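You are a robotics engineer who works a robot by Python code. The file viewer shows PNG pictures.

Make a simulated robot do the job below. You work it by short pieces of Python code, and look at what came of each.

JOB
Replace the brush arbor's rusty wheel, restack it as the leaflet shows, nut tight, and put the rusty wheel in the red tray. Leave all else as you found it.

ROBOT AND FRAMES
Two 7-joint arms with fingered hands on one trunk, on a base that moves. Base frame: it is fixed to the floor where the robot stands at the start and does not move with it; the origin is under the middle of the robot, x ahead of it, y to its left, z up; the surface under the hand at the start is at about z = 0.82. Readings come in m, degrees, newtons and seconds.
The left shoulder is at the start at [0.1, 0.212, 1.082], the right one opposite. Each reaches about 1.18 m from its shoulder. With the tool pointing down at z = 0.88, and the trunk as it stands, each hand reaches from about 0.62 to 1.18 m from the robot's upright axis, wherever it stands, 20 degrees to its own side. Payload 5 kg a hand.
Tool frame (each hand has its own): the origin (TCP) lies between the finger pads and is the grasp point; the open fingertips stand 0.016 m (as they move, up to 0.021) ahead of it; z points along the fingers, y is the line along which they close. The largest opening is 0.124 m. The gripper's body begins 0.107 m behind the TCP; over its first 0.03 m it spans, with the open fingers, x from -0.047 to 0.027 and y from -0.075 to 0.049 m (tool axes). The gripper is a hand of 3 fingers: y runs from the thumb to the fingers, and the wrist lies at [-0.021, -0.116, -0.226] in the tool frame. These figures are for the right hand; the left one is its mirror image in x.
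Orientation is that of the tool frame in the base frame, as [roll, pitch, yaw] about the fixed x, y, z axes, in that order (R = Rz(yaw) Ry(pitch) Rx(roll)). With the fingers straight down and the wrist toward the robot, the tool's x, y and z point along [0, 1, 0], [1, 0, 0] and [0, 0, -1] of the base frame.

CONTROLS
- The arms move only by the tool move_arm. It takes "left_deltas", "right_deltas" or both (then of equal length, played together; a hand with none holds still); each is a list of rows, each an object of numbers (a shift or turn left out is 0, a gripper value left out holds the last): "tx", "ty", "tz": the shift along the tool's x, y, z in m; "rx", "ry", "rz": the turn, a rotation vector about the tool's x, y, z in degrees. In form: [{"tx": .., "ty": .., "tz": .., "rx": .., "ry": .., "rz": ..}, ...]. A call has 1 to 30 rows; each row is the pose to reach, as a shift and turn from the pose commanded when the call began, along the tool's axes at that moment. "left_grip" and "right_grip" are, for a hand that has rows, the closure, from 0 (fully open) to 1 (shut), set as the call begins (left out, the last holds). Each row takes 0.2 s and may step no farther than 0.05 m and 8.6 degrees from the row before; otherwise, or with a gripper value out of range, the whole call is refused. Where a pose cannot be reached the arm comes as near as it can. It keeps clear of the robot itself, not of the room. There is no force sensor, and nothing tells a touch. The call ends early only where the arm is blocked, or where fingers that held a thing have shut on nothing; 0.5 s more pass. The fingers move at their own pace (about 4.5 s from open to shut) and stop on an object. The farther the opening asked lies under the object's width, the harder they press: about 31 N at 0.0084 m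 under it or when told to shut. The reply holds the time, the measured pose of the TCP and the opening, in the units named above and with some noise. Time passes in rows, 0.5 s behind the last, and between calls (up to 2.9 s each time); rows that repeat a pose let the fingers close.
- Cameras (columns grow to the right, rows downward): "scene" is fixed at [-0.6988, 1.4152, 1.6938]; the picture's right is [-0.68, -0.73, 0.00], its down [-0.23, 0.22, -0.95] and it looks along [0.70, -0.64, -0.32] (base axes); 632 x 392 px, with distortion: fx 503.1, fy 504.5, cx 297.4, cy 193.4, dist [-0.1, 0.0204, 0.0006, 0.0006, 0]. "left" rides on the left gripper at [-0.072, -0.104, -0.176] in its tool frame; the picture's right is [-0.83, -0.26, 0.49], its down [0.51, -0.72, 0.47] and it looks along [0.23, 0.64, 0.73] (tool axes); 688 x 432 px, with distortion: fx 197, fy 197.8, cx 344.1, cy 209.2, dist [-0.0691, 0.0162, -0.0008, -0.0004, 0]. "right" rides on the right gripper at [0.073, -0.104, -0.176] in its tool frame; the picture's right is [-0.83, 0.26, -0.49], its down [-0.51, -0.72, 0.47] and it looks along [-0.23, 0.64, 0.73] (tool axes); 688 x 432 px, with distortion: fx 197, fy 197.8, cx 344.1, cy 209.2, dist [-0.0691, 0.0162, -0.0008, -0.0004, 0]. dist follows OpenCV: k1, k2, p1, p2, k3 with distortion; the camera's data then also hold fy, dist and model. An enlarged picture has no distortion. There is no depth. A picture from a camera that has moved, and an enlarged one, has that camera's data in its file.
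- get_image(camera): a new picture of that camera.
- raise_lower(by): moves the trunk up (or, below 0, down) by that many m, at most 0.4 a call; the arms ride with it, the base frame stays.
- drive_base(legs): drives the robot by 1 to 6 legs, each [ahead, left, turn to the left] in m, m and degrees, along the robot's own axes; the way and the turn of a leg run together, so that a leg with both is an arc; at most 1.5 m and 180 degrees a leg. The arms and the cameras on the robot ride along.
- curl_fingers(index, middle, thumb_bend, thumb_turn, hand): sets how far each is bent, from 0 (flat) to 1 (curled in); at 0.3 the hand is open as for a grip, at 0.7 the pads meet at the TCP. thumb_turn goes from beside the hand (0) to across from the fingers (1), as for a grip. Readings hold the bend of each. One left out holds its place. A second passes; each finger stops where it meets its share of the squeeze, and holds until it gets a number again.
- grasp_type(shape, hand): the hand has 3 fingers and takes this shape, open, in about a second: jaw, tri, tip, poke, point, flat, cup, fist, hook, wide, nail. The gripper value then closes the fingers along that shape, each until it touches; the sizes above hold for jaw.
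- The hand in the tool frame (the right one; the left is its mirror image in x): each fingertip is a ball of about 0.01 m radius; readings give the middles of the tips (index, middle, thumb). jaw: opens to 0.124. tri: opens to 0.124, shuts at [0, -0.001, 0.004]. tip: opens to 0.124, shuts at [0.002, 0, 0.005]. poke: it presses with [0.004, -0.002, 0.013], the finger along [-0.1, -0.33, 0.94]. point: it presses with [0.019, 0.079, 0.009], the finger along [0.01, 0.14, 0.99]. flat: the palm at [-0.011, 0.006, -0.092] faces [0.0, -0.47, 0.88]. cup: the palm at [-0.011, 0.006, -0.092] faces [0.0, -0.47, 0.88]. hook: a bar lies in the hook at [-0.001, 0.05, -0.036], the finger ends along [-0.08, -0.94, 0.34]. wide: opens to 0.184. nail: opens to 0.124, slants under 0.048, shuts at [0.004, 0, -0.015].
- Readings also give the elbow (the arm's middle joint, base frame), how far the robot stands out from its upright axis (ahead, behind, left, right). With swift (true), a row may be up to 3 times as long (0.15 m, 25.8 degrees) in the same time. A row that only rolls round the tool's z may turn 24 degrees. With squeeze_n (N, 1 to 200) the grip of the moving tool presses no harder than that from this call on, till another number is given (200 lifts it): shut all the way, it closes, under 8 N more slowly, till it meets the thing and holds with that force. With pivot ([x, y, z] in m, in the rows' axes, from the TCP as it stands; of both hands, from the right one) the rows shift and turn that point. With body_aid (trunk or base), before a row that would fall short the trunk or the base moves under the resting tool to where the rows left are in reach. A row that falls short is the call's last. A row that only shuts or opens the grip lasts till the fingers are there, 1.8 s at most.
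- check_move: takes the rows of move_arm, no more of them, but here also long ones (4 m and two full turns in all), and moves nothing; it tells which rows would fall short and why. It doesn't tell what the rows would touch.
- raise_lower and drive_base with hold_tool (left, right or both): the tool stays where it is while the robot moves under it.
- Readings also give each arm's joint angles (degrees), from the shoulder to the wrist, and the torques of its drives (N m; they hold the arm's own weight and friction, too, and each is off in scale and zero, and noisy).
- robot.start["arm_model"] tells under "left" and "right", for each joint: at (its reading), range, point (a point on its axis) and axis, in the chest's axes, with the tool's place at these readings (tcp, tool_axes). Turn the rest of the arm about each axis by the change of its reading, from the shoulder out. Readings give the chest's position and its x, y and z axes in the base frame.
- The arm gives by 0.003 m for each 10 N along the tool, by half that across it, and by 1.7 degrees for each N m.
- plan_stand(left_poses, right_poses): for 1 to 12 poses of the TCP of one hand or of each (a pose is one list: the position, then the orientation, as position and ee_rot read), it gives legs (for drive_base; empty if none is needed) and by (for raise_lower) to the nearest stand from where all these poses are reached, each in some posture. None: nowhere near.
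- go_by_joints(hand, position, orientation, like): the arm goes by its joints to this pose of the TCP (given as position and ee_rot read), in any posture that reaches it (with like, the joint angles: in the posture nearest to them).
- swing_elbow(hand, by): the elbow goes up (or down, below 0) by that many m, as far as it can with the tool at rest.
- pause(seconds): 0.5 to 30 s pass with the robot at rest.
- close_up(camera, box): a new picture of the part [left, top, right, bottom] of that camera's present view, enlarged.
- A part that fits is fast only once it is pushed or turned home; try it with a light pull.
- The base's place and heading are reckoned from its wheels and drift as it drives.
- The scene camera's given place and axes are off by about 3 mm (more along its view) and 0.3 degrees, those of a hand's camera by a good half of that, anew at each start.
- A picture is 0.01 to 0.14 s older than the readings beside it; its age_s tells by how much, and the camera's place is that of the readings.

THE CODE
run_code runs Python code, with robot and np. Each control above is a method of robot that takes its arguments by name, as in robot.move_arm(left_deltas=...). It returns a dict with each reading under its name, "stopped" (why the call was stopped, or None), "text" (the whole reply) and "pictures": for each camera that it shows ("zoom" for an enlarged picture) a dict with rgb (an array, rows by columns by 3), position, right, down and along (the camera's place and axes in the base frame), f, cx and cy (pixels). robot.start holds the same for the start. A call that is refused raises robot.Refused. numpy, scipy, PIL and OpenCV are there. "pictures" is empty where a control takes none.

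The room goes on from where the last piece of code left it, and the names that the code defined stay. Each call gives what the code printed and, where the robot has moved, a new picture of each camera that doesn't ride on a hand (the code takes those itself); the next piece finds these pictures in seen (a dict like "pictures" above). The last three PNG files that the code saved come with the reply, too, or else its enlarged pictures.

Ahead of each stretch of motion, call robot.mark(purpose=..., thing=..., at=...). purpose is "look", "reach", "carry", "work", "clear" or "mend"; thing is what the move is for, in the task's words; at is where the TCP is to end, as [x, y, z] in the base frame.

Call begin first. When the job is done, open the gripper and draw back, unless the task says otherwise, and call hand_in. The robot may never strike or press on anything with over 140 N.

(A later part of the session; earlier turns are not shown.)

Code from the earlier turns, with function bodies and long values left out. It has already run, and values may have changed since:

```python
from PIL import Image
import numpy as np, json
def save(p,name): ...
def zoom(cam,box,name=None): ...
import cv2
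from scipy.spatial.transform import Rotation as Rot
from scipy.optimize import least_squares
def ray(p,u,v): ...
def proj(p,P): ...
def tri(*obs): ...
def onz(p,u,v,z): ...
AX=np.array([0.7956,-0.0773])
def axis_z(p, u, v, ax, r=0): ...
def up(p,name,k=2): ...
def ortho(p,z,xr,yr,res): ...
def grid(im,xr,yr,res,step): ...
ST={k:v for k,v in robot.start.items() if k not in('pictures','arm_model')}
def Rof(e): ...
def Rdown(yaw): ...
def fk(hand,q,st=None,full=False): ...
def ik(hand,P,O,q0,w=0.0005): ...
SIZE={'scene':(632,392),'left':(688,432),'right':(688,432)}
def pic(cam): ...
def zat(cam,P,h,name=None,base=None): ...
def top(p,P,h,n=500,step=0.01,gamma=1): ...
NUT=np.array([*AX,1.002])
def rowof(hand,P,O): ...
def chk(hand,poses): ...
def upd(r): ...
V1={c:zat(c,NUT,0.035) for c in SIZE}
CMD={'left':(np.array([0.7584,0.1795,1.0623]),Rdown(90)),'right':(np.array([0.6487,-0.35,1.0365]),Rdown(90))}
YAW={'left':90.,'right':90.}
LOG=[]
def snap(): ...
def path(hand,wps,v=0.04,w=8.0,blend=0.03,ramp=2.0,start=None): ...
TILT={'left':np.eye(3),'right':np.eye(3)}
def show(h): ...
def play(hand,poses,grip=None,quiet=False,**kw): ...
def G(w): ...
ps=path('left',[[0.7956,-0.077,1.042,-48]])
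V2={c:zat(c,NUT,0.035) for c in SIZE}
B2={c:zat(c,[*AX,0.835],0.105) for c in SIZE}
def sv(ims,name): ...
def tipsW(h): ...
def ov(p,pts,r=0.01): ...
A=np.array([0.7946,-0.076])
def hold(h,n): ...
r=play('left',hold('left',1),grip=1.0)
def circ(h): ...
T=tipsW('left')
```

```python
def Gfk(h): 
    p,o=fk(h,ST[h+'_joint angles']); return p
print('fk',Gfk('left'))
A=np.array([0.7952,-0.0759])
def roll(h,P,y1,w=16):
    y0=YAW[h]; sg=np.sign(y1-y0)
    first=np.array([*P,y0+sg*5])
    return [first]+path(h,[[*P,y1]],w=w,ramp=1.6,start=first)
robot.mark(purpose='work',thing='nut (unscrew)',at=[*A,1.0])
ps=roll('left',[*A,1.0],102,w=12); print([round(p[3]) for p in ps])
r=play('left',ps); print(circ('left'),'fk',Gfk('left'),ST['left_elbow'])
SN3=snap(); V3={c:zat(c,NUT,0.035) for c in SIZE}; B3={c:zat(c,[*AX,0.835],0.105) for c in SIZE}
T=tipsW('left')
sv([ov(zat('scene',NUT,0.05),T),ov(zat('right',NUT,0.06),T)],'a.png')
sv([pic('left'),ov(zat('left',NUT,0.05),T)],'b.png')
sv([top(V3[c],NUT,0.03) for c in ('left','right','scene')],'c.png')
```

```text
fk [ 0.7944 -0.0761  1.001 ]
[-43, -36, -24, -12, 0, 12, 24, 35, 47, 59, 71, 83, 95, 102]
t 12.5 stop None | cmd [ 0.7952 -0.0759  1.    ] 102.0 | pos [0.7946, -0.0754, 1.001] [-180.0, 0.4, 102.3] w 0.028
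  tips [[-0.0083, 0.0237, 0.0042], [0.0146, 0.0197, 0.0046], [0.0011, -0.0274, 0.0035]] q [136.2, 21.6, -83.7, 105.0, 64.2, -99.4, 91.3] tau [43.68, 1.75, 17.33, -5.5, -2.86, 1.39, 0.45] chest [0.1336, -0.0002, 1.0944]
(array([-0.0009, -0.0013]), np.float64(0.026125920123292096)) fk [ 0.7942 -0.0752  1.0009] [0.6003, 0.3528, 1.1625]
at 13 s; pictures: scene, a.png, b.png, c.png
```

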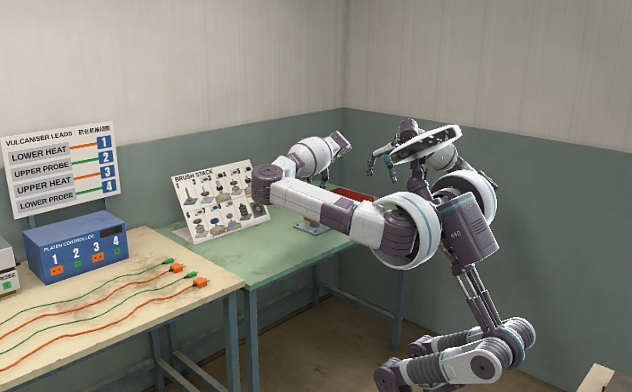

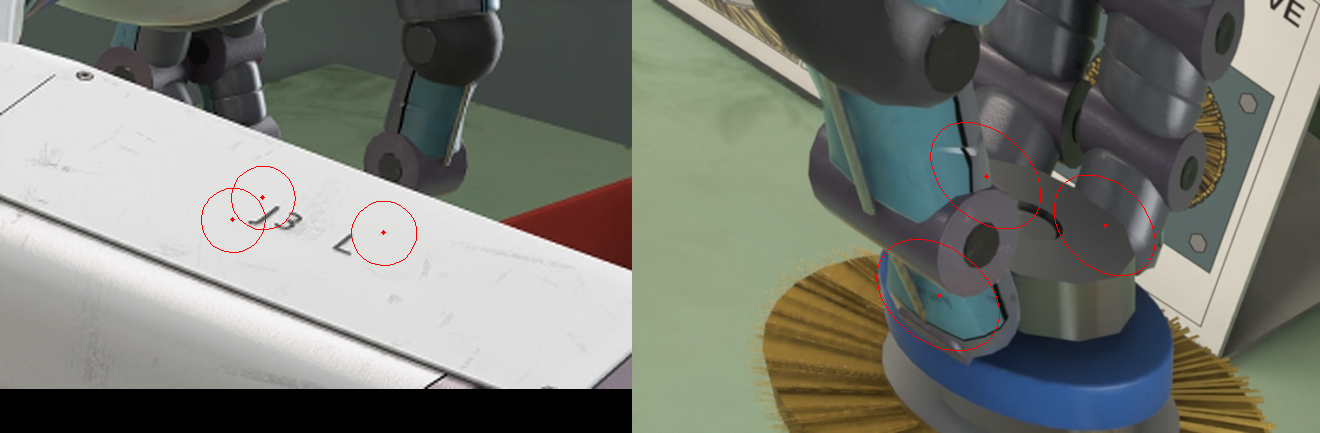

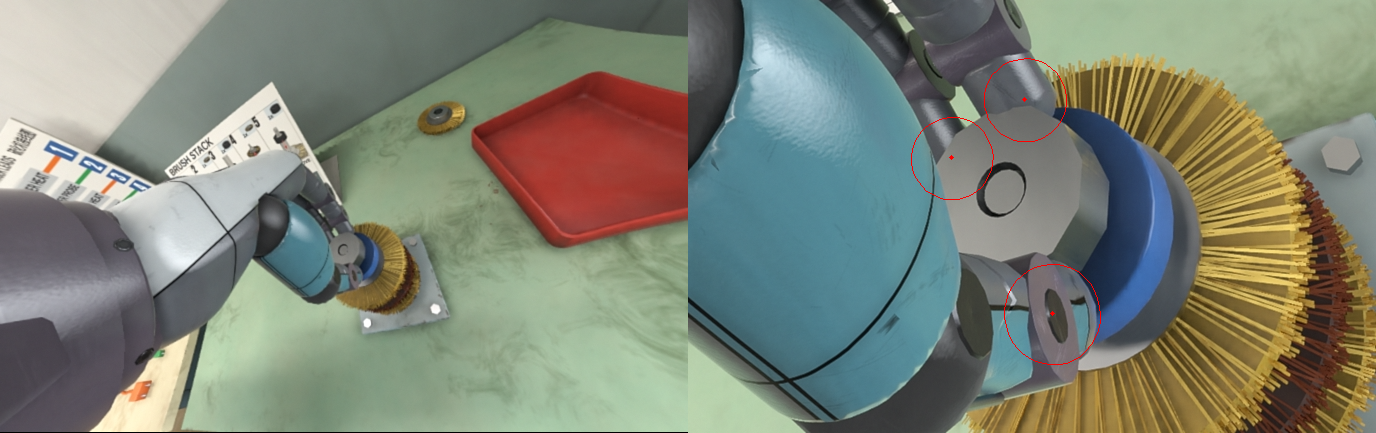

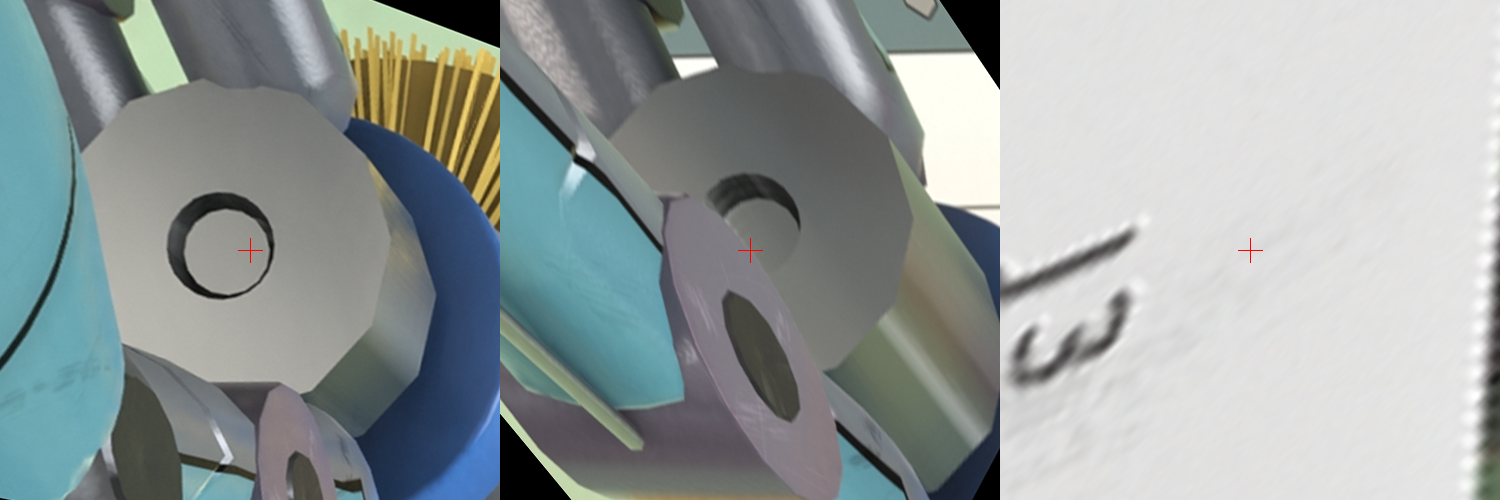

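```python
def fixpose(p,ref):
    q=dict(p)
    for k in('position','right','down','along'): q[k]=ref[k]
    return q
def meanpose(ps):
    Rm=Rot.from_matrix([np.array([p['right'],p['down'],p['along']]).T for p in ps]).mean().as_matrix()
    return dict(position=np.mean([p['position'] for p in ps],0),right=Rm[:,0],down=Rm[:,1],along=Rm[:,2])
RP=meanpose([V1['right'],V2['right'],V3['right']])
for V in (V1,V2,V3): print(V['right']['position'],V['right']['along'])
from scipy.ndimage import map_coordinates, gaussian_filter
def fitring(p,c,R,n=0,th=0,arcs=((0,360),),win=0.002,fixR=False,draw=None,it=3,sign=0):
    # fits a circle (n=0) or n-gon (corner radius R, corner at angle th) at height c[2] to edges in picture p
    x=np.array([c[0],c[1],R,th],float); z=c[2]; im=gaussian_filter(p['rgb'].astype(float),(0.8,0.8,0))
    ang=np.concatenate([np.arange(a,b,2.0) for a,b in arcs])
    def rad(x,a):
        if n==0: return np.full(len(a),x[2])
        s=360/n; return x[2]*np.cos(np.radians(s/2))/np.cos(np.radians((a-x[3])%s-s/2))
    for k in range(it):
        w=win/(1.7**k); t=np.linspace(-w,w,61); rr=rad(x,ang)[:,None]+t
        X=x[0]+rr*np.cos(np.radians(ang))[:,None];Y=x[1]+rr*np.sin(np.radians(ang))[:,None]
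        uv=proj(p,np.stack([X.ravel(),Y.ravel(),np.full(X.size,z)],1))
        pr=np.stack([map_coordinates(im[...,j],[uv[:,1],uv[:,0]],order=3,mode='nearest') for j in range(3)],1).reshape(*X.shape,3)
        g=np.gradient(pr,axis=1); g=np.linalg.norm(g,axis=2) if sign==0 else sign*g.sum(2)
        i=g.argmax(1); E=np.stack([X[np.arange(len(ang)),i],Y[np.arange(len(ang)),i]],1)
        def f(y):
            d=E-y[:2]; return np.r_[(np.linalg.norm(d,axis=1)-rad(y,np.degrees(np.arctan2(d[:,1],d[:,0]))))*1000]
        free=[0,1]+([] if fixR else [2])+([3] if n else [])
        def ff(v): y=x.copy(); y[free]=v; return f(y)
        s=least_squares(ff,x[free],loss='cauchy',f_scale=0.25 if k==0 else 0.1,x_scale=np.array([1e-3,1e-3,1e-3,3])[free]); x[free]=s.x
    inl=np.mean(np.abs(s.fun)<0.2)
    if draw is not None:
        h=max(0.016,R*1.5);N=400; o=top(p,[x[0],x[1],z],h,N,gamma=0.7); a=np.arange(0,360,1.);r_=rad(x,a)
        for aa,r1 in zip(a[::3],r_[::3]): cv2.circle(o,(int(round(N/2-r1*np.sin(np.radians(aa))/(2*h)*N)),int(round(N/2-r1*np.cos(np.radians(aa))/(2*h)*N))),1,(255,0,0),-1)
        draw.append(o)
    return x,round(inl,2)
D=[]
for V in (V1,V3):
    p=fixpose(V['right'],RP)
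    print(fitring(p,[0.7982,-0.0765,1.002],0.02,12,3,arcs=((-110,40),),draw=D))
sv(D,'a.png')
sv([top(fixpose(V['right'],RP),[*AX,0.982],0.04,600) for V in (V1,V3)],'b.png')
```

```text
[ 0.5438 -0.2777  1.2142] [ 0.6417 -0.2309 -0.7313]
[ 0.5452 -0.2784  1.2121] [ 0.6415 -0.232  -0.7312]
[ 0.5447 -0.2783  1.2122] [ 0.6417 -0.2324 -0.7309]
(array([ 0.798 , -0.0773,  0.0198,  2.271 ]), np.float64(0.95))
(array([ 0.7992, -0.076 ,  0.02  ,  2.3687]), np.float64(0.81))
at 13 s; pictures: a.png, b.png
```

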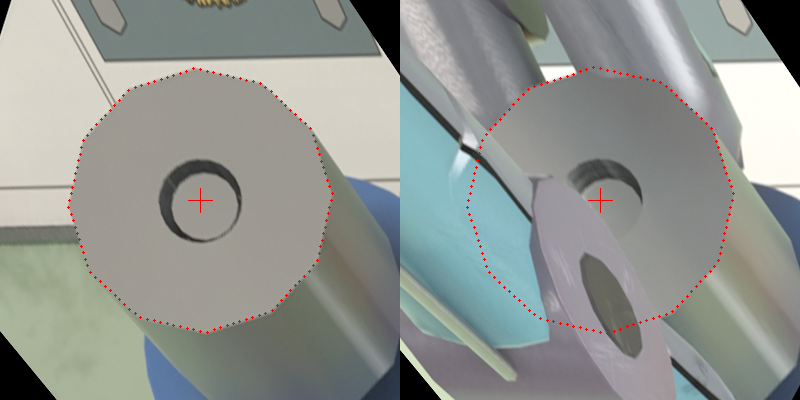

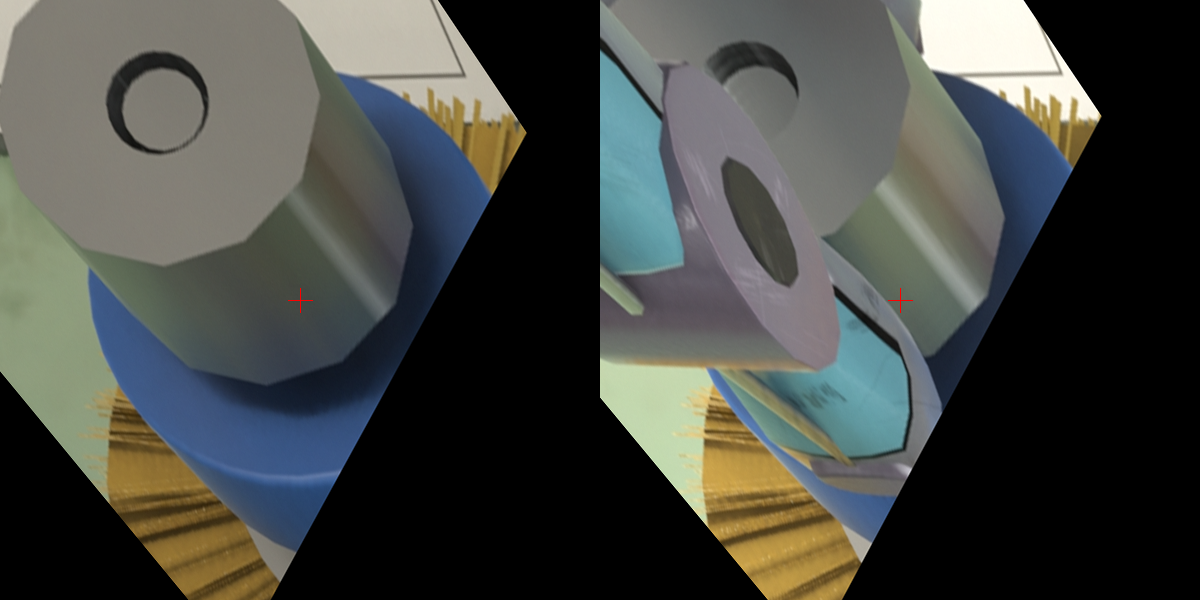

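```python
A=np.array([0.7947,-0.0762])
dirR=np.array([0.798,-0.0773])-RP['position'][:2]; kR=np.linalg.norm(dirR)/(RP['position'][2]-1.002); dirR/=np.linalg.norm(dirR)
def nutrise(guess,th=2.3):
    p=fixpose(zat('right',NUT+[0,0,guess-0.004],0.04),RP); D=[]
    x,i=fitring(p,[0.798,-0.0773,1.002+guess],0.0198,12,th,arcs=((-125,-20),),fixR=True,draw=D,win=0.003)
    d=x[:2]-[0.798,-0.0773]; rise=guess+d@dirR/kR
    print('rise mm',round(rise*1000,2),'side',round((d[0]*dirR[1]-d[1]*dirR[0])*1000,2),'angle',round(x[3],1),'inl',i)
    sv(D+[zat('left',NUT+[0,0,guess],0.035),p],'a.png'); return rise
def rewind(y,z,w=0.05):
    ps=hold('left',1)+roll('left',[*A,z],y,w=20); play('left',ps,grip=G(w),quiet=True)
def stroke(y,z,w=14):
    ps=hold('left',1)+roll('left',[*A,z],y,w=w); play('left',ps,grip=1.0); print(circ('left'),'fk',Gfk('left'),ST['left_elbow'])
robot.mark(purpose='work',thing='nut (unscrew)',at=[*A,1.003])
rewind(-48,1.0005); show('left')
stroke(102,1.0028)
rise=nutrise(0.0023)
```

```text
t 16.2 stop None | cmd [ 0.7947 -0.0762  1.0005] -48.0 | pos [0.7954, -0.0755, 1.0018] [179.8, 0.0, -48.1] w 0.0495
  tips [[-0.0081, 0.0346, 0.005], [0.0155, 0.0347, 0.0052], [-0.0001, -0.036, 0.0036]] q [124.2, 14.6, -67.1, 70.6, 118.3, -102.7, -73.2] tau [50.15, 1.33, 14.22, 0.95, 0.96, 0.14, 0.12] chest [0.1343, -0.0006, 1.094]
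t 20.7 stop None | cmd [ 0.7947 -0.0762  1.0028] 102.0 | pos [0.7943, -0.0742, 1.002] [-179.9, 0.2, 101.9] w 0.0254
  tips [[-0.0078, 0.0238, 0.0058], [0.0159, 0.0187, 0.0035], [0.0015, -0.0263, 0.0036]] q [138.1, 21.7, -85.8, 105.0, 65.7, -97.7, 91.7] tau [46.04, -0.19, 19.56, -5.23, -2.8, 1.24, 0.25] chest [0.134, -0.0002, 1.0942]
(array([-0.0007, -0.0008]), np.float64(0.02560012795911587)) fk [ 0.794  -0.0759  1.002 ] [0.5961, 0.3555, 1.1778]
rise mm 1.16 side -0.48 angle -1.3 inl 0.98
at 21 s; pictures: scene, a.png
```

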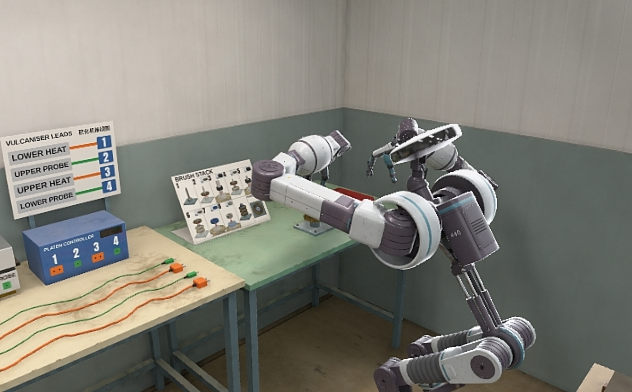

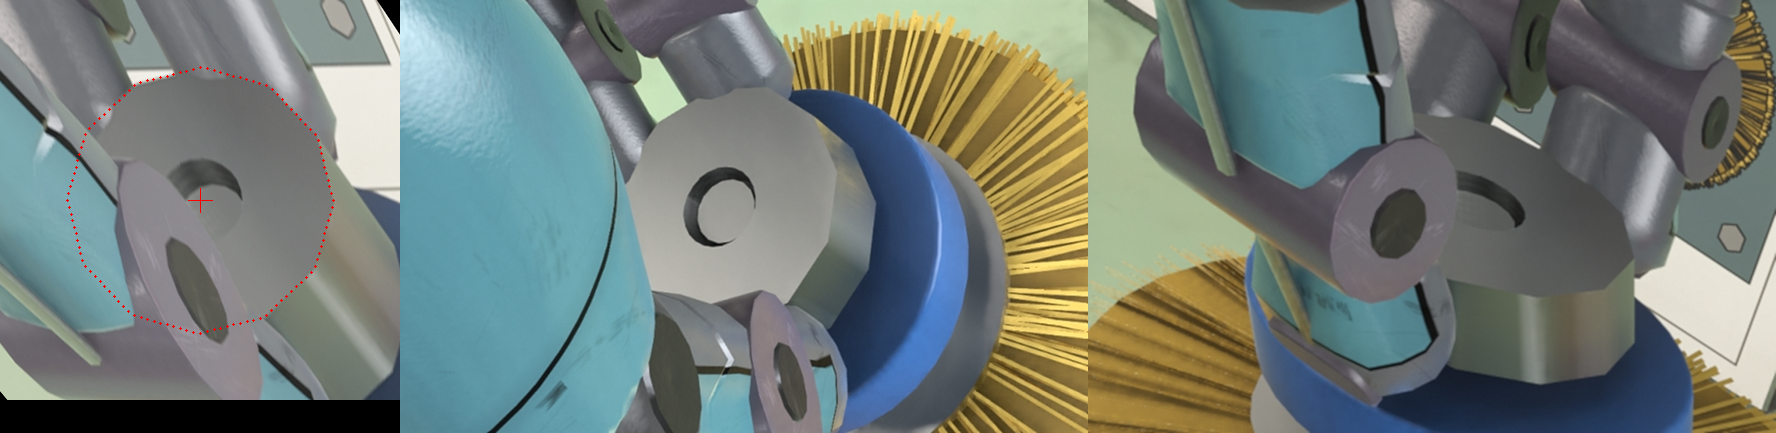

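```python
def studdepth(p,zt,guess,c0=None,D=None):
    c0=c0 if c0 is not None else [0.7960,-0.0742]
    best=None
    for dx in (-0.0015,0,0.0015):
        for dy in (-0.0015,0,0.0015):
            x,i=fitring(p,[c0[0]+dx,c0[1]+dy,zt],0.0063,win=0.0015,sign=1,fixR=True)
            if best is None or i>best[1]: best=(x,i)
    x,i=fitring(p,[*best[0][:2],zt],0.0063,win=0.0005,sign=1,draw=D)
    v=p['position'][:2]-x[:2]; k=np.linalg.norm(v)/(p['position'][2]-zt); v/=np.linalg.norm(v)
    a=np.degrees(np.arctan2(-v[1],-v[0]))
    y,j=fitring(p,[*(x[:2]+v*k*guess),zt],0.005,win=0.0012,sign=-1,fixR=True,arcs=((a-55,a+55),),draw=D)
    d=(y[:2]-x[:2])@v/k; print('bore',x[:3],i,'stud depth mm',round(d*1000,2),j); return d
D=[]
studdepth(V1['left'],1.002,0.0006,[0.7928,-0.0783],D)
studdepth(V3['left'],1.003,0.0014,None,D)
studdepth(zat('left',NUT,0.03),1.004,0.002,None,D)
sv(D,'a.png')
```

```text
bore [ 0.7928 -0.0782  0.0064] 1.0 stud depth mm 0.62 1.0
bore [ 0.7956 -0.0743  0.0064] 1.0 stud depth mm 1.3 1.0
bore [ 0.7952 -0.075   0.0064] 1.0 stud depth mm 2.1 1.0
at 21 s; pictures: none, as the robot has not moved
```

```python
chk('left',[[*A,1.002,y] for y in (60,20,-20,-50,-76,-30,20,70,110,134)])
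q=np.array(ST['left_joint angles'],float)
for y in list(range(100,-77,-22))+list(range(-55,135,21)):
    q,e=ik('left',np.array([*A,1.002]),Rdown(y),q)
    if y in(-76,134,113): print(y,q.round(0),round(e,3),fk('left',q,full=True)[2][3])
```

```text
every row is in reach
left fingertips at the last pose, as now bent (base frame): [[0.818, -0.065, 0.998], [0.798, -0.052, 0.999], [0.776, -0.094, 1.0]]
-76 [ 131.    9.  -79.   62.  126. -114. -101.] 0.0 [0.6255 0.2541 1.1293]
113 [149.  18. -98. 103.  75. -95. 105.] 0.0 [0.5822 0.3296 1.2537]
134 [ 149.   13.  -99.   97.   81. -105.  122.] 0.0 [0.5896 0.2875 1.2587]
at 21 s; pictures: scene
```

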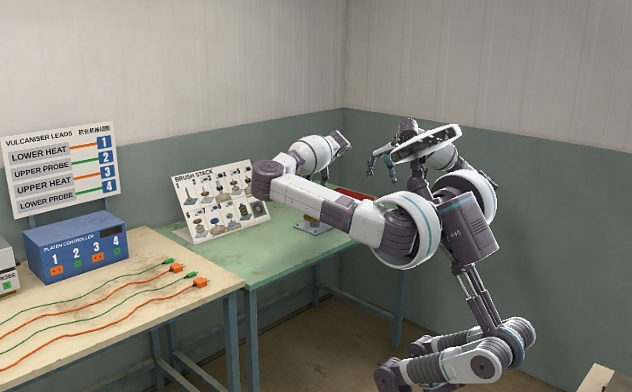

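```python
turned=296.
def hz(): return 0.9995+turned/360*0.00175
robot.mark(purpose='work',thing='nut (unscrew)',at=[*A,1.003])
rewind(-76,hz()); show('left')
turned+=210
stroke(134,hz()+0.0012,w=18)
D=[]; p=zat('left',NUT,0.035); studdepth(p,1.0045,0.0031,None,D)
SN4=snap(); V4={c:zat(c,NUT,0.035) for c in SIZE}; B4={c:zat(c,[*AX,0.835],0.105) for c in SIZE}
sv(D+[p],'a.png'); sv([V4['right'],V4['scene']],'b.png')
```

```text
t 24.6 stop None | cmd [ 0.7947 -0.0762  1.0009] -76.0 | pos [0.7944, -0.0774, 1.0022] [179.8, -0.5, -76.1] w 0.0501
  tips [[-0.0072, 0.0348, 0.0047], [0.0141, 0.0348, 0.0037], [0.0003, -0.0354, 0.0044]] q [131.0, 9.3, -78.7, 62.1, 126.1, -113.7, -101.0] tau [50.63, 1.84, 14.18, -0.53, 1.0, -0.51, 0.22] chest [0.1338, 0.0003, 1.0951]
t 29.4 stop None | cmd [ 0.7947 -0.0762  1.0032] 134.0 | pos [0.7946, -0.076, 1.0032] [-179.9, 0.2, 133.8] w 0.024
  tips [[-0.0076, 0.0233, 0.0042], [0.0144, 0.0202, 0.0051], [0.0017, -0.0257, 0.0026]] q [152.5, 12.8, -103.0, 96.7, 83.6, -101.2, 122.2] tau [43.48, 7.28, 15.27, -11.56, -3.12, 0.5, 0.57] chest [0.1337, 0.0004, 1.0947]
(array([ 0.0003, -0.0006]), np.float64(0.025149414933104165)) fk [ 0.7942 -0.0756  1.0052] [0.5784, 0.2851, 1.2819]
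bore [ 0.7962 -0.0751  0.0064] 0.94 stud depth mm 3.06 1.0
at 29 s; pictures: scene, a.png, b.png
```

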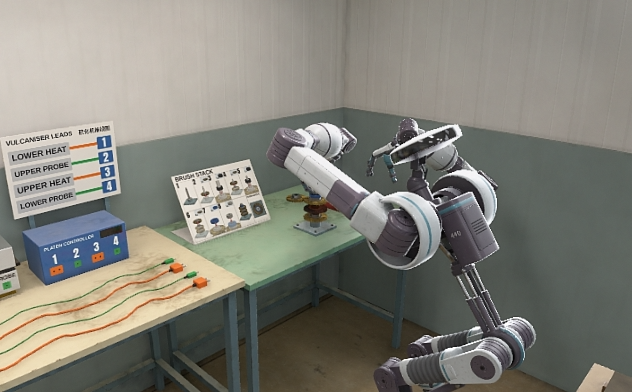

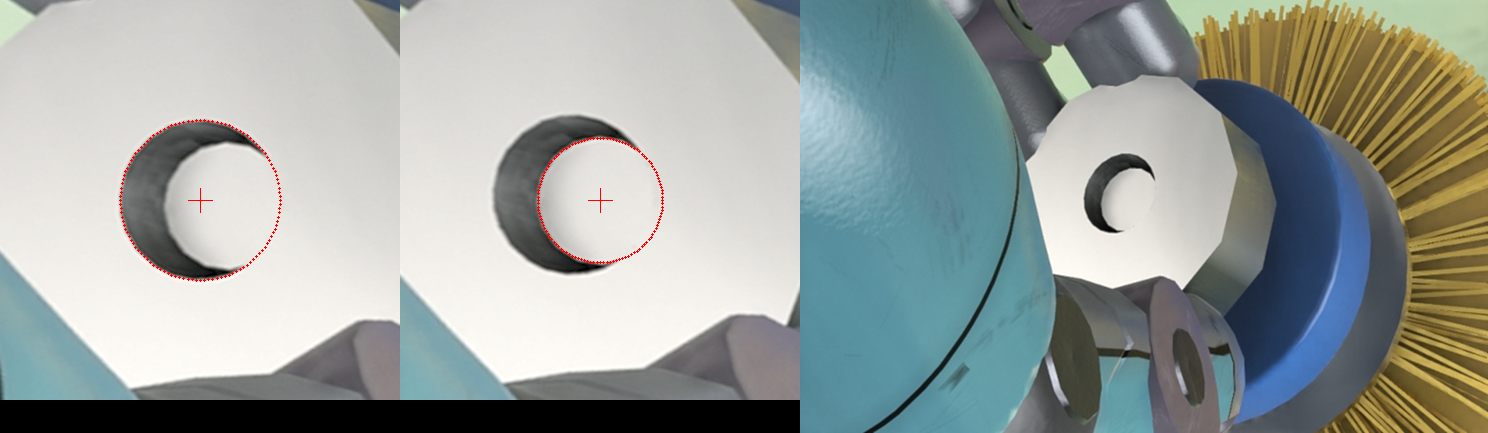

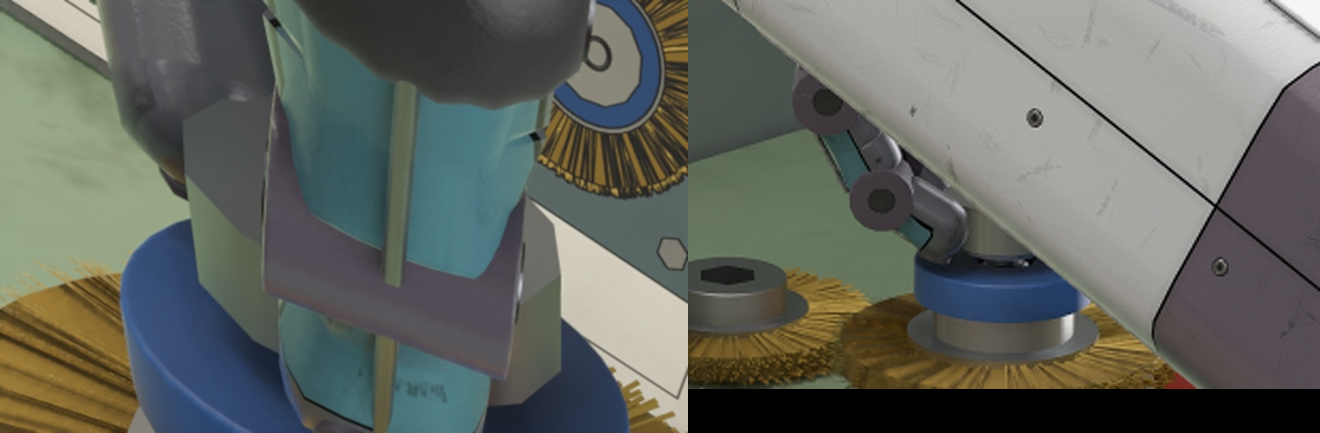

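```python
def cyc():
    global turned
    robot.mark(purpose='work',thing='nut (unscrew)',at=[*A,hz()+0.002])
    rewind(-76,hz())
    turned+=210
    stroke(134,hz()+0.0015,w=18)
    g=0.00062+turned/360*0.00175
    D=[]; p=zat('left',NUT+[0,0,g],0.035); d=studdepth(p,1.0014+g,g,[0.796,-0.075],D); print('turned',turned,'expect',round(g*1000,2))
    sv(D+[p],'a.png'); sv([zat('right',NUT,0.035),zat('scene',NUT,0.035)],'b.png')
    return d-g
e=cyc()
```

```text
t 38.4 stop None | cmd [ 0.7947 -0.0762  1.0045] 134.0 | pos [0.7951, -0.0769, 1.0042] [-179.8, 0.4, 134.2] w 0.0278
  tips [[-0.0084, 0.0223, 0.0054], [0.0169, 0.0224, 0.0042], [0.0009, -0.0259, 0.0034]] q [152.4, 12.7, -102.8, 96.4, 83.7, -101.4, 122.5] tau [44.6, 5.56, 14.67, -9.72, -1.85, -1.16, 0.2] chest [0.1342, 0.0006, 1.0935]
(array([ 0.0043, -0.0002]), np.float64(0.025890251475558904)) fk [ 0.7953 -0.0763  1.0047] [0.5815, 0.2845, 1.284]
bore [ 0.7951 -0.0757  0.0063] 1.0 stud depth mm 4.24 1.0
turned 716.0 expect 4.1
at 38 s; pictures: scene, a.png, b.png
```

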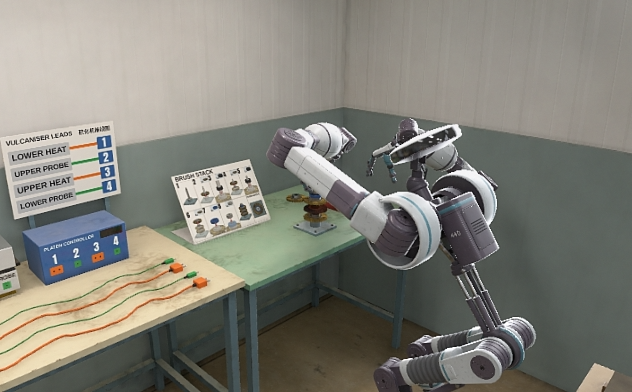

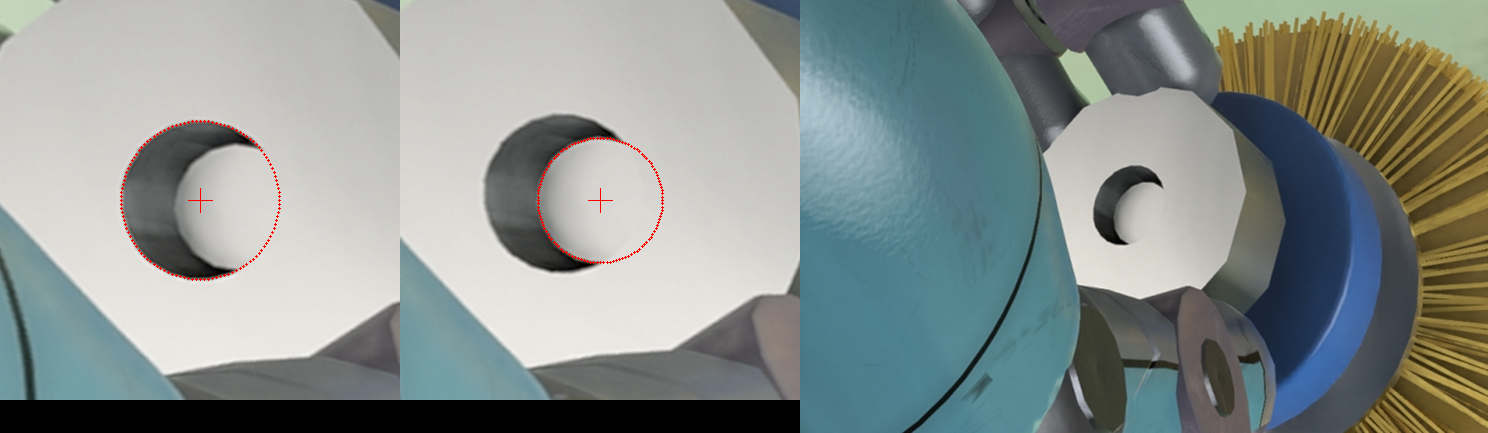

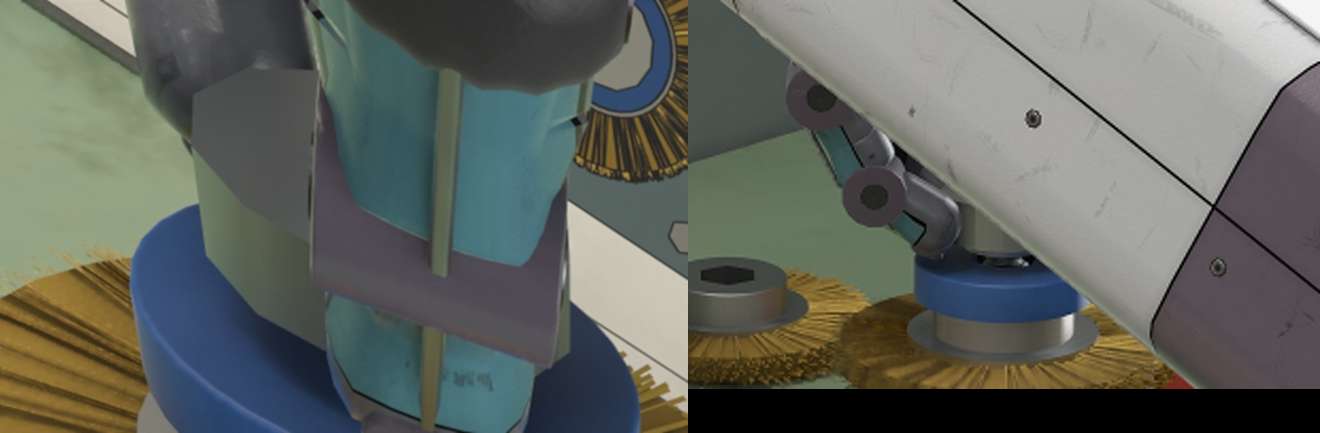

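```python
e=cyc()
```

```text
t 47.7 stop None | cmd [ 0.7947 -0.0762  1.0055] 134.0 | pos [0.7919, -0.0746, 1.0062] [-179.6, 0.3, 134.2] w 0.0259
  tips [[-0.0106, 0.0252, 0.0033], [0.0156, 0.02, 0.0037], [0.0018, -0.0252, 0.003]] q [153.2, 12.7, -103.8, 96.6, 84.6, -100.5, 122.3] tau [45.08, 8.4, 15.19, -12.14, -4.23, 0.88, 0.6] chest [0.1337, -0.0, 1.0947]
(array([-0.0019,  0.0006]), np.float64(0.02608282622760332)) fk [ 0.7936 -0.0754  1.0057] [0.5774, 0.2831, 1.2858]
bore [ 0.7939 -0.0753  0.0063] 1.0 stud depth mm 5.16 1.0
turned 926.0 expect 5.12
at 48 s; pictures: scene, a.png, b.png
```

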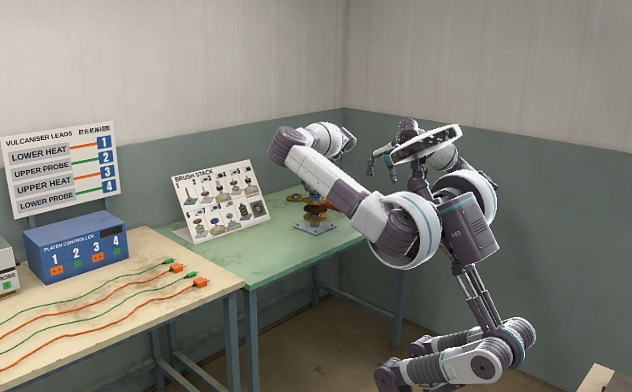

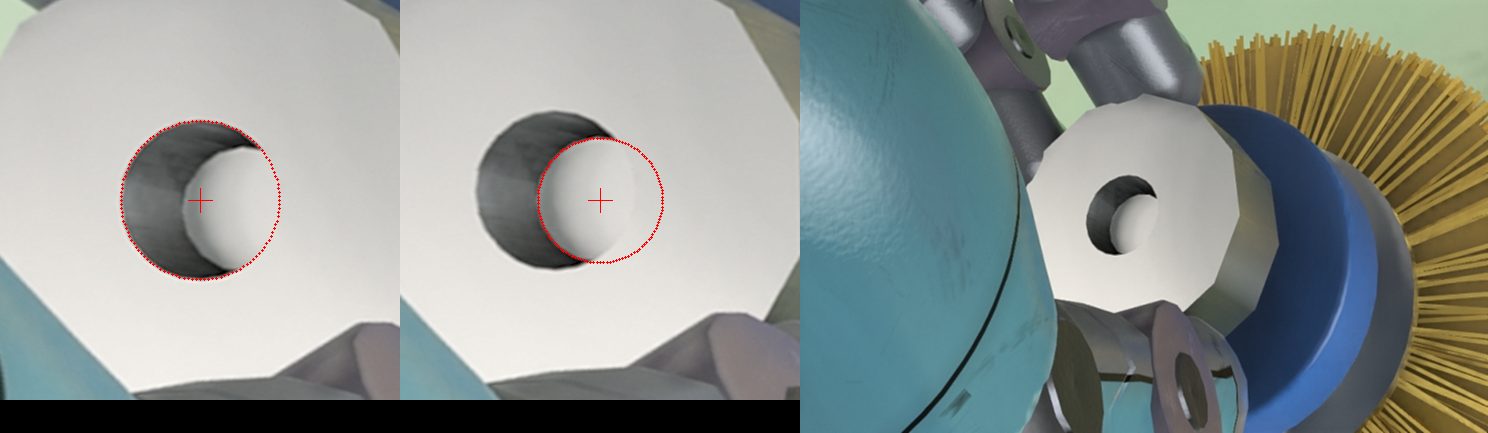

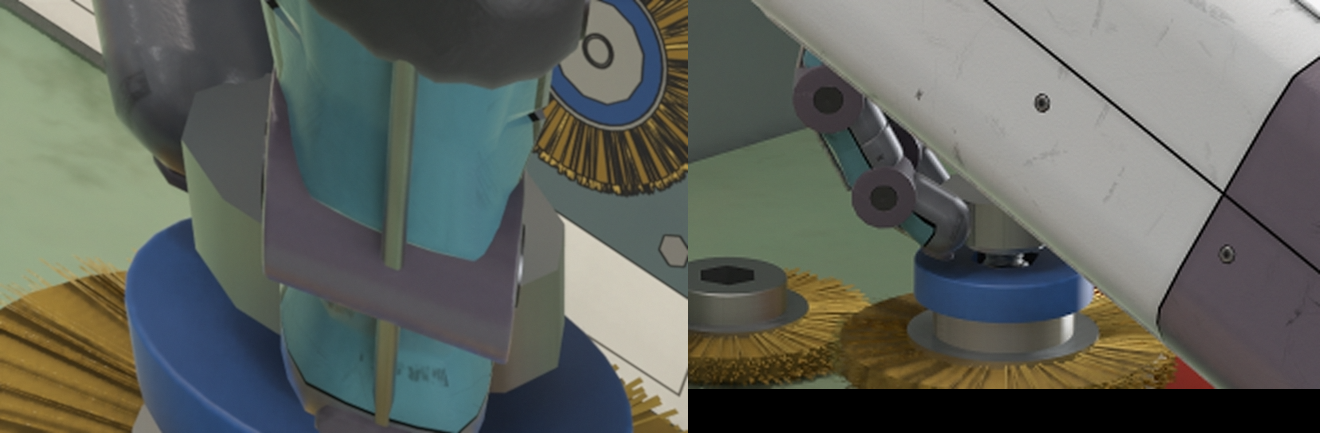

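```python
for i in range(2):
    e=cyc()
    if abs(e)>0.00035 or ST['stopped']: break
```

```text
t 56.8 stop None | cmd [ 0.7947 -0.0762  1.0065] 134.0 | pos [0.7945, -0.0758, 1.0051] [-179.5, 0.7, 134.1] w 0.0271
  tips [[-0.0075, 0.0239, 0.0043], [0.0146, 0.0207, 0.0039], [0.0017, -0.0267, 0.0031]] q [153.5, 12.9, -103.7, 96.8, 84.6, -100.2, 122.6] tau [45.7, 5.81, 16.18, -12.82, -4.2, 0.3, 0.41] chest [0.134, -0.0001, 1.0937]
(array([ 0.0002, -0.0008]), np.float64(0.025907089378462502)) fk [ 0.794  -0.0758  1.0074] [0.5767, 0.287, 1.2895]
bore [ 0.794  -0.0757  0.0063] 1.0 stud depth mm 6.25 1.0
turned 1136.0 expect 6.14
t 65.7 stop None | cmd [ 0.7947 -0.0762  1.0075] 134.0 | pos [0.7941, -0.0742, 1.0074] [-179.7, 0.4, 134.1] w 0.027
  tips [[-0.0089, 0.0246, 0.0058], [0.0162, 0.0199, 0.0039], [0.0012, -0.026, 0.0031]] q [154.0, 12.5, -104.4, 96.6, 85.1, -99.9, 122.5] tau [45.48, 5.82, 16.37, -11.88, -3.59, 0.31, 0.54] chest [0.1349, 0.0007, 1.0937]
(array([-0.0005, -0.    ]), np.float64(0.02602118383447975)) fk [ 0.7948 -0.0757  1.0075] [0.5755, 0.2829, 1.2926]
bore [ 0.7946 -0.076   0.0064] 1.0 stud depth mm 7.15 1.0
turned 1346.0 expect 7.16
at 66 s; pictures: scene, a.png, b.png
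```

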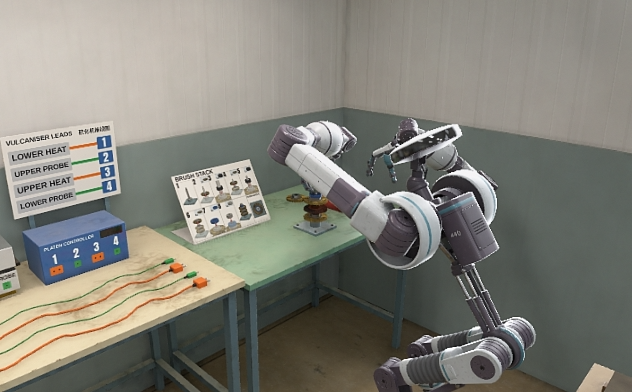

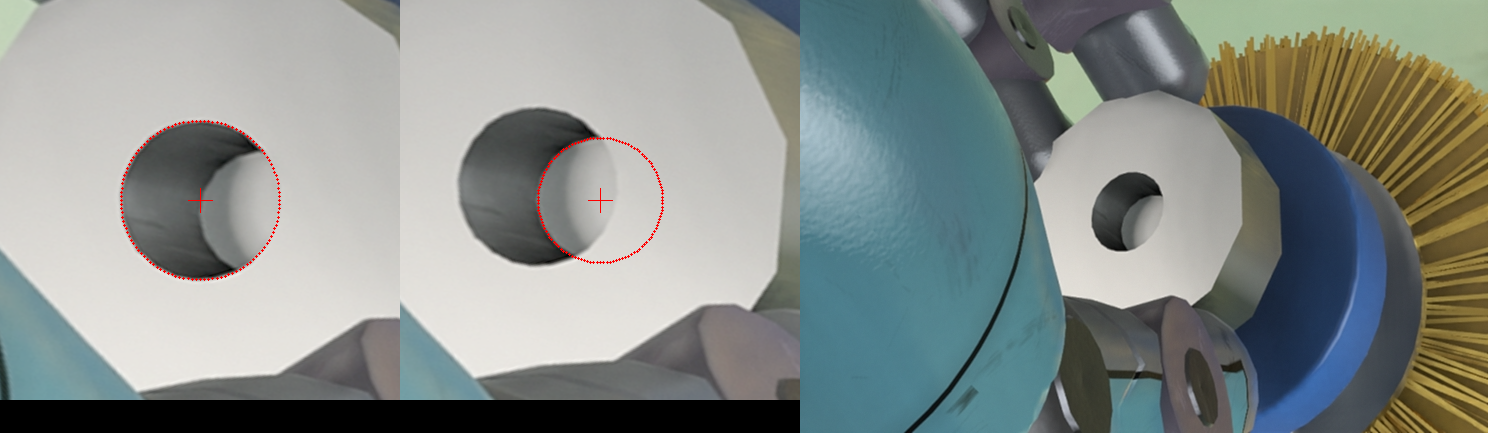

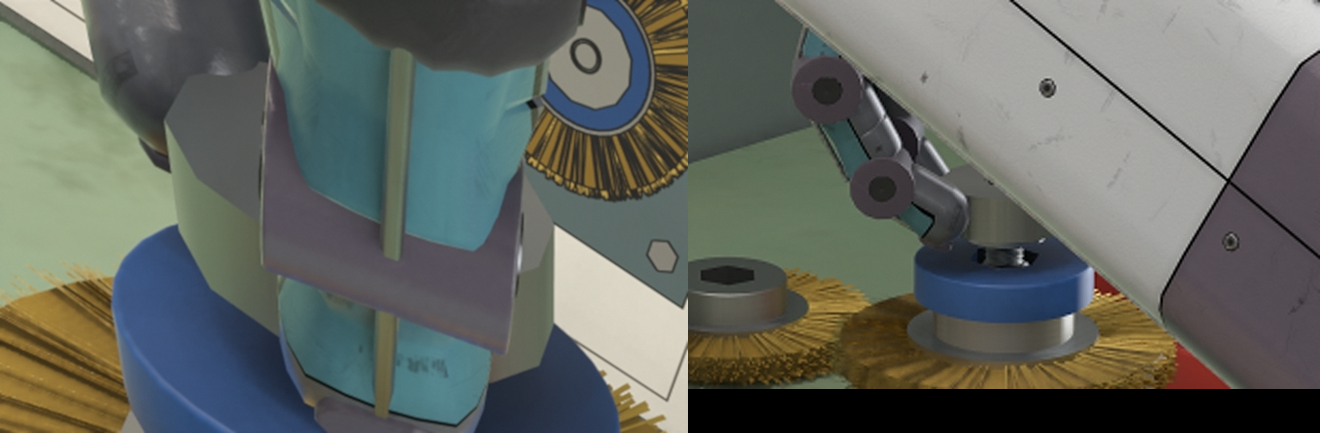

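```python
def studdepth(p,zt,guess,c0=None,D=None):
    c0=c0 if c0 is not None else [0.7950,-0.0755]
    best=None
    for dx in (-0.002,0,0.002):
        for dy in (-0.002,0,0.002):
            x,i=fitring(p,[c0[0]+dx,c0[1]+dy,zt],0.0063,win=0.0015,sign=1,fixR=True)
            if best is None or i>best[1]: best=(x,i)
    x,i=fitring(p,[*best[0][:2],zt],0.0063,win=0.0005,sign=1,draw=D)
    v=p['position'][:2]-x[:2]; k=np.linalg.norm(v)/(p['position'][2]-zt); v/=np.linalg.norm(v)
    a=np.degrees(np.arctan2(-v[1],-v[0])); ha=55 if guess<0.009 else 30
    y,j=fitring(p,[*(x[:2]+v*k*guess),zt],0.005,win=0.0016,sign=-1,fixR=True,arcs=((a-ha,a+ha),),draw=D)
    d=(y[:2]-x[:2])@v/k; print('bore',x[:3],i,'stud depth mm',round(d*1000,2),j); return d
for i in range(3):
    e=cyc()
    if abs(e)>0.00035 or ST['stopped']: break
```

```text
t 74.8 stop None | cmd [ 0.7947 -0.0762  1.0086] 134.0 | pos [0.7933, -0.0759, 1.0097] [-179.7, 0.4, 134.0] w 0.026
  tips [[-0.0079, 0.0248, 0.0049], [0.0161, 0.0204, 0.0042], [0.0011, -0.0252, 0.003]] q [154.0, 12.6, -104.2, 96.5, 85.2, -99.9, 122.3] tau [44.61, 7.32, 14.82, -10.76, -3.05, -0.09, 0.18] chest [0.1343, 0.0011, 1.0948]
(array([0.    , 0.0004]), np.float64(0.02564019222646227)) fk [ 0.7944 -0.0755  1.0107] [0.5748, 0.2822, 1.2925]
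bore [ 0.7971 -0.073   0.0065] 1.0 stud depth mm 8.88 1.0
turned 1556.0 expect 8.18
at 75 s; pictures: scene, a.png, b.png
```

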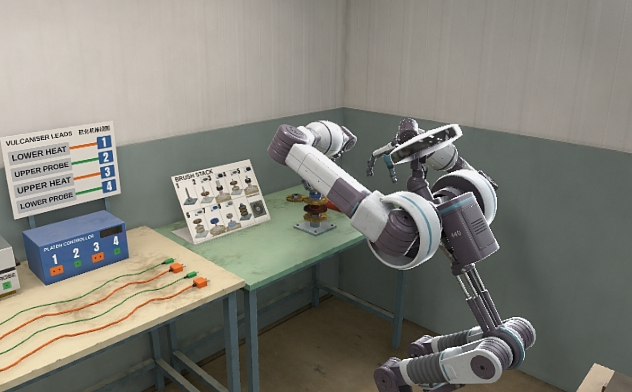

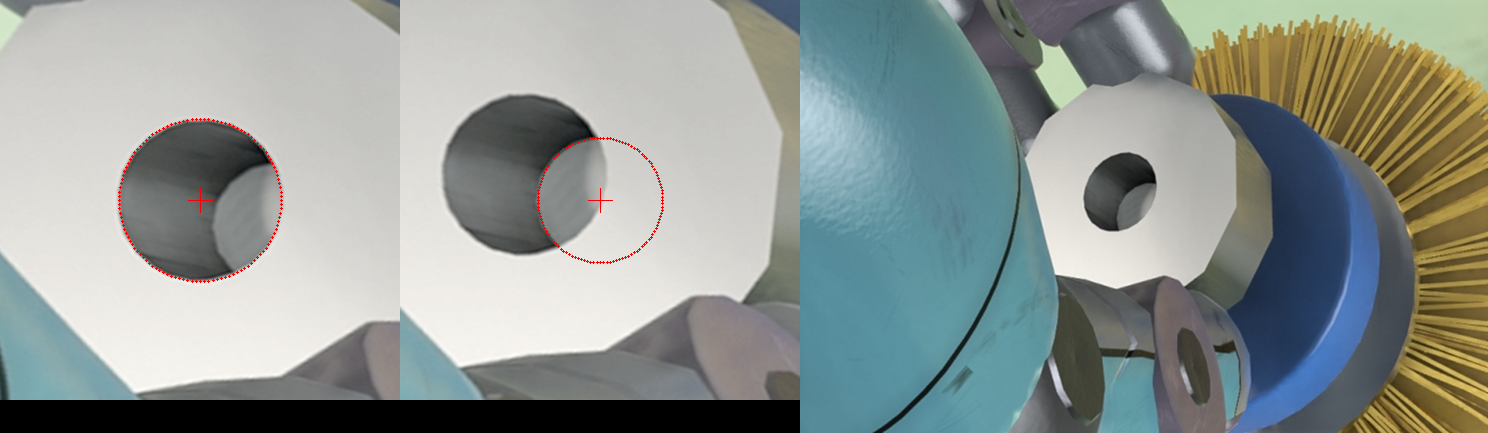

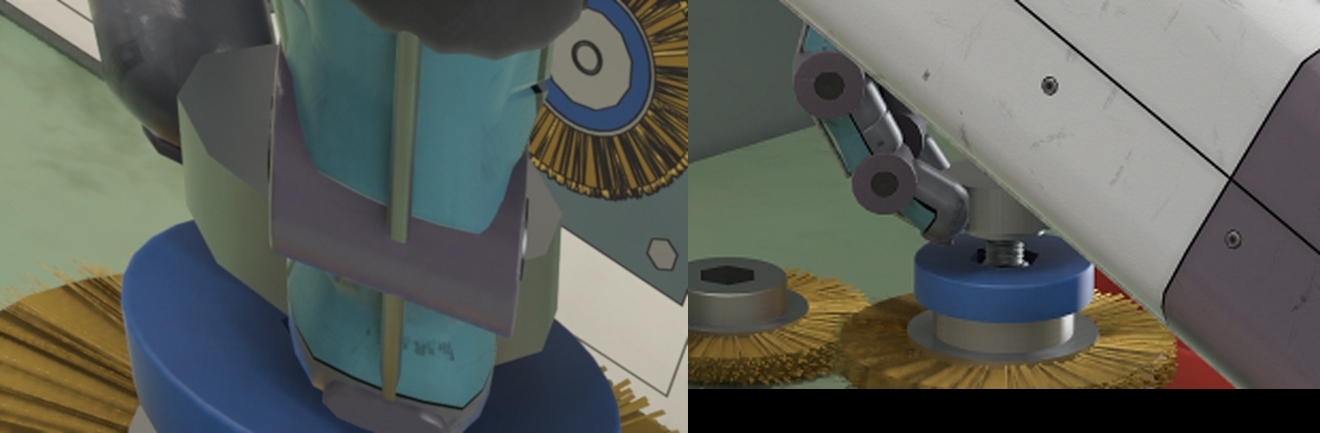

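```python
SN5=snap(); V5={c:zat(c,NUT,0.035) for c in SIZE}; B5={c:zat(c,[*AX,0.835],0.105) for c in SIZE}
robot.mark(purpose='carry',thing='nut',at=[*A,1.022])
play('left',[np.array([*A,z,134]) for z in (1.0105,1.013)])
D=[];p=zat('left',NUT+[0,0,0.012],0.035); d=studdepth(p,1.0155,0.0128,[0.796,-0.075],D)
if d>0.011:
    play('left',path('left',[[*A,1.03,134]],v=0.008))
V6={c:zat(c,NUT+[0,0,0.015],0.04) for c in SIZE}; SN6=snap()
sv(D+[p],'a.png'); sv([V6['right'],V6['scene']],'b.png'); sv([V6['left']],'c.png')
```

```text
t 75.4 stop None | cmd [ 0.7947 -0.0762  1.013 ] 134.0 | pos [0.7932, -0.0763, 1.0113] [-179.8, 0.2, 133.9] w 0.0257
  tips [[-0.0079, 0.0248, 0.0049], [0.0161, 0.0204, 0.0042], [0.0011, -0.0252, 0.003]] q [154.1, 12.5, -104.2, 96.2, 85.3, -100.1, 121.8] tau [45.96, 7.31, 15.53, -13.39, -3.79, -0.34, 0.21] chest [0.1344, 0.0009, 1.0947]
bore [ 0.7944 -0.0785  0.0063] 1.0 stud depth mm 10.64 1.0
at 75 s; pictures: scene, a.png, b.png, c.png
```

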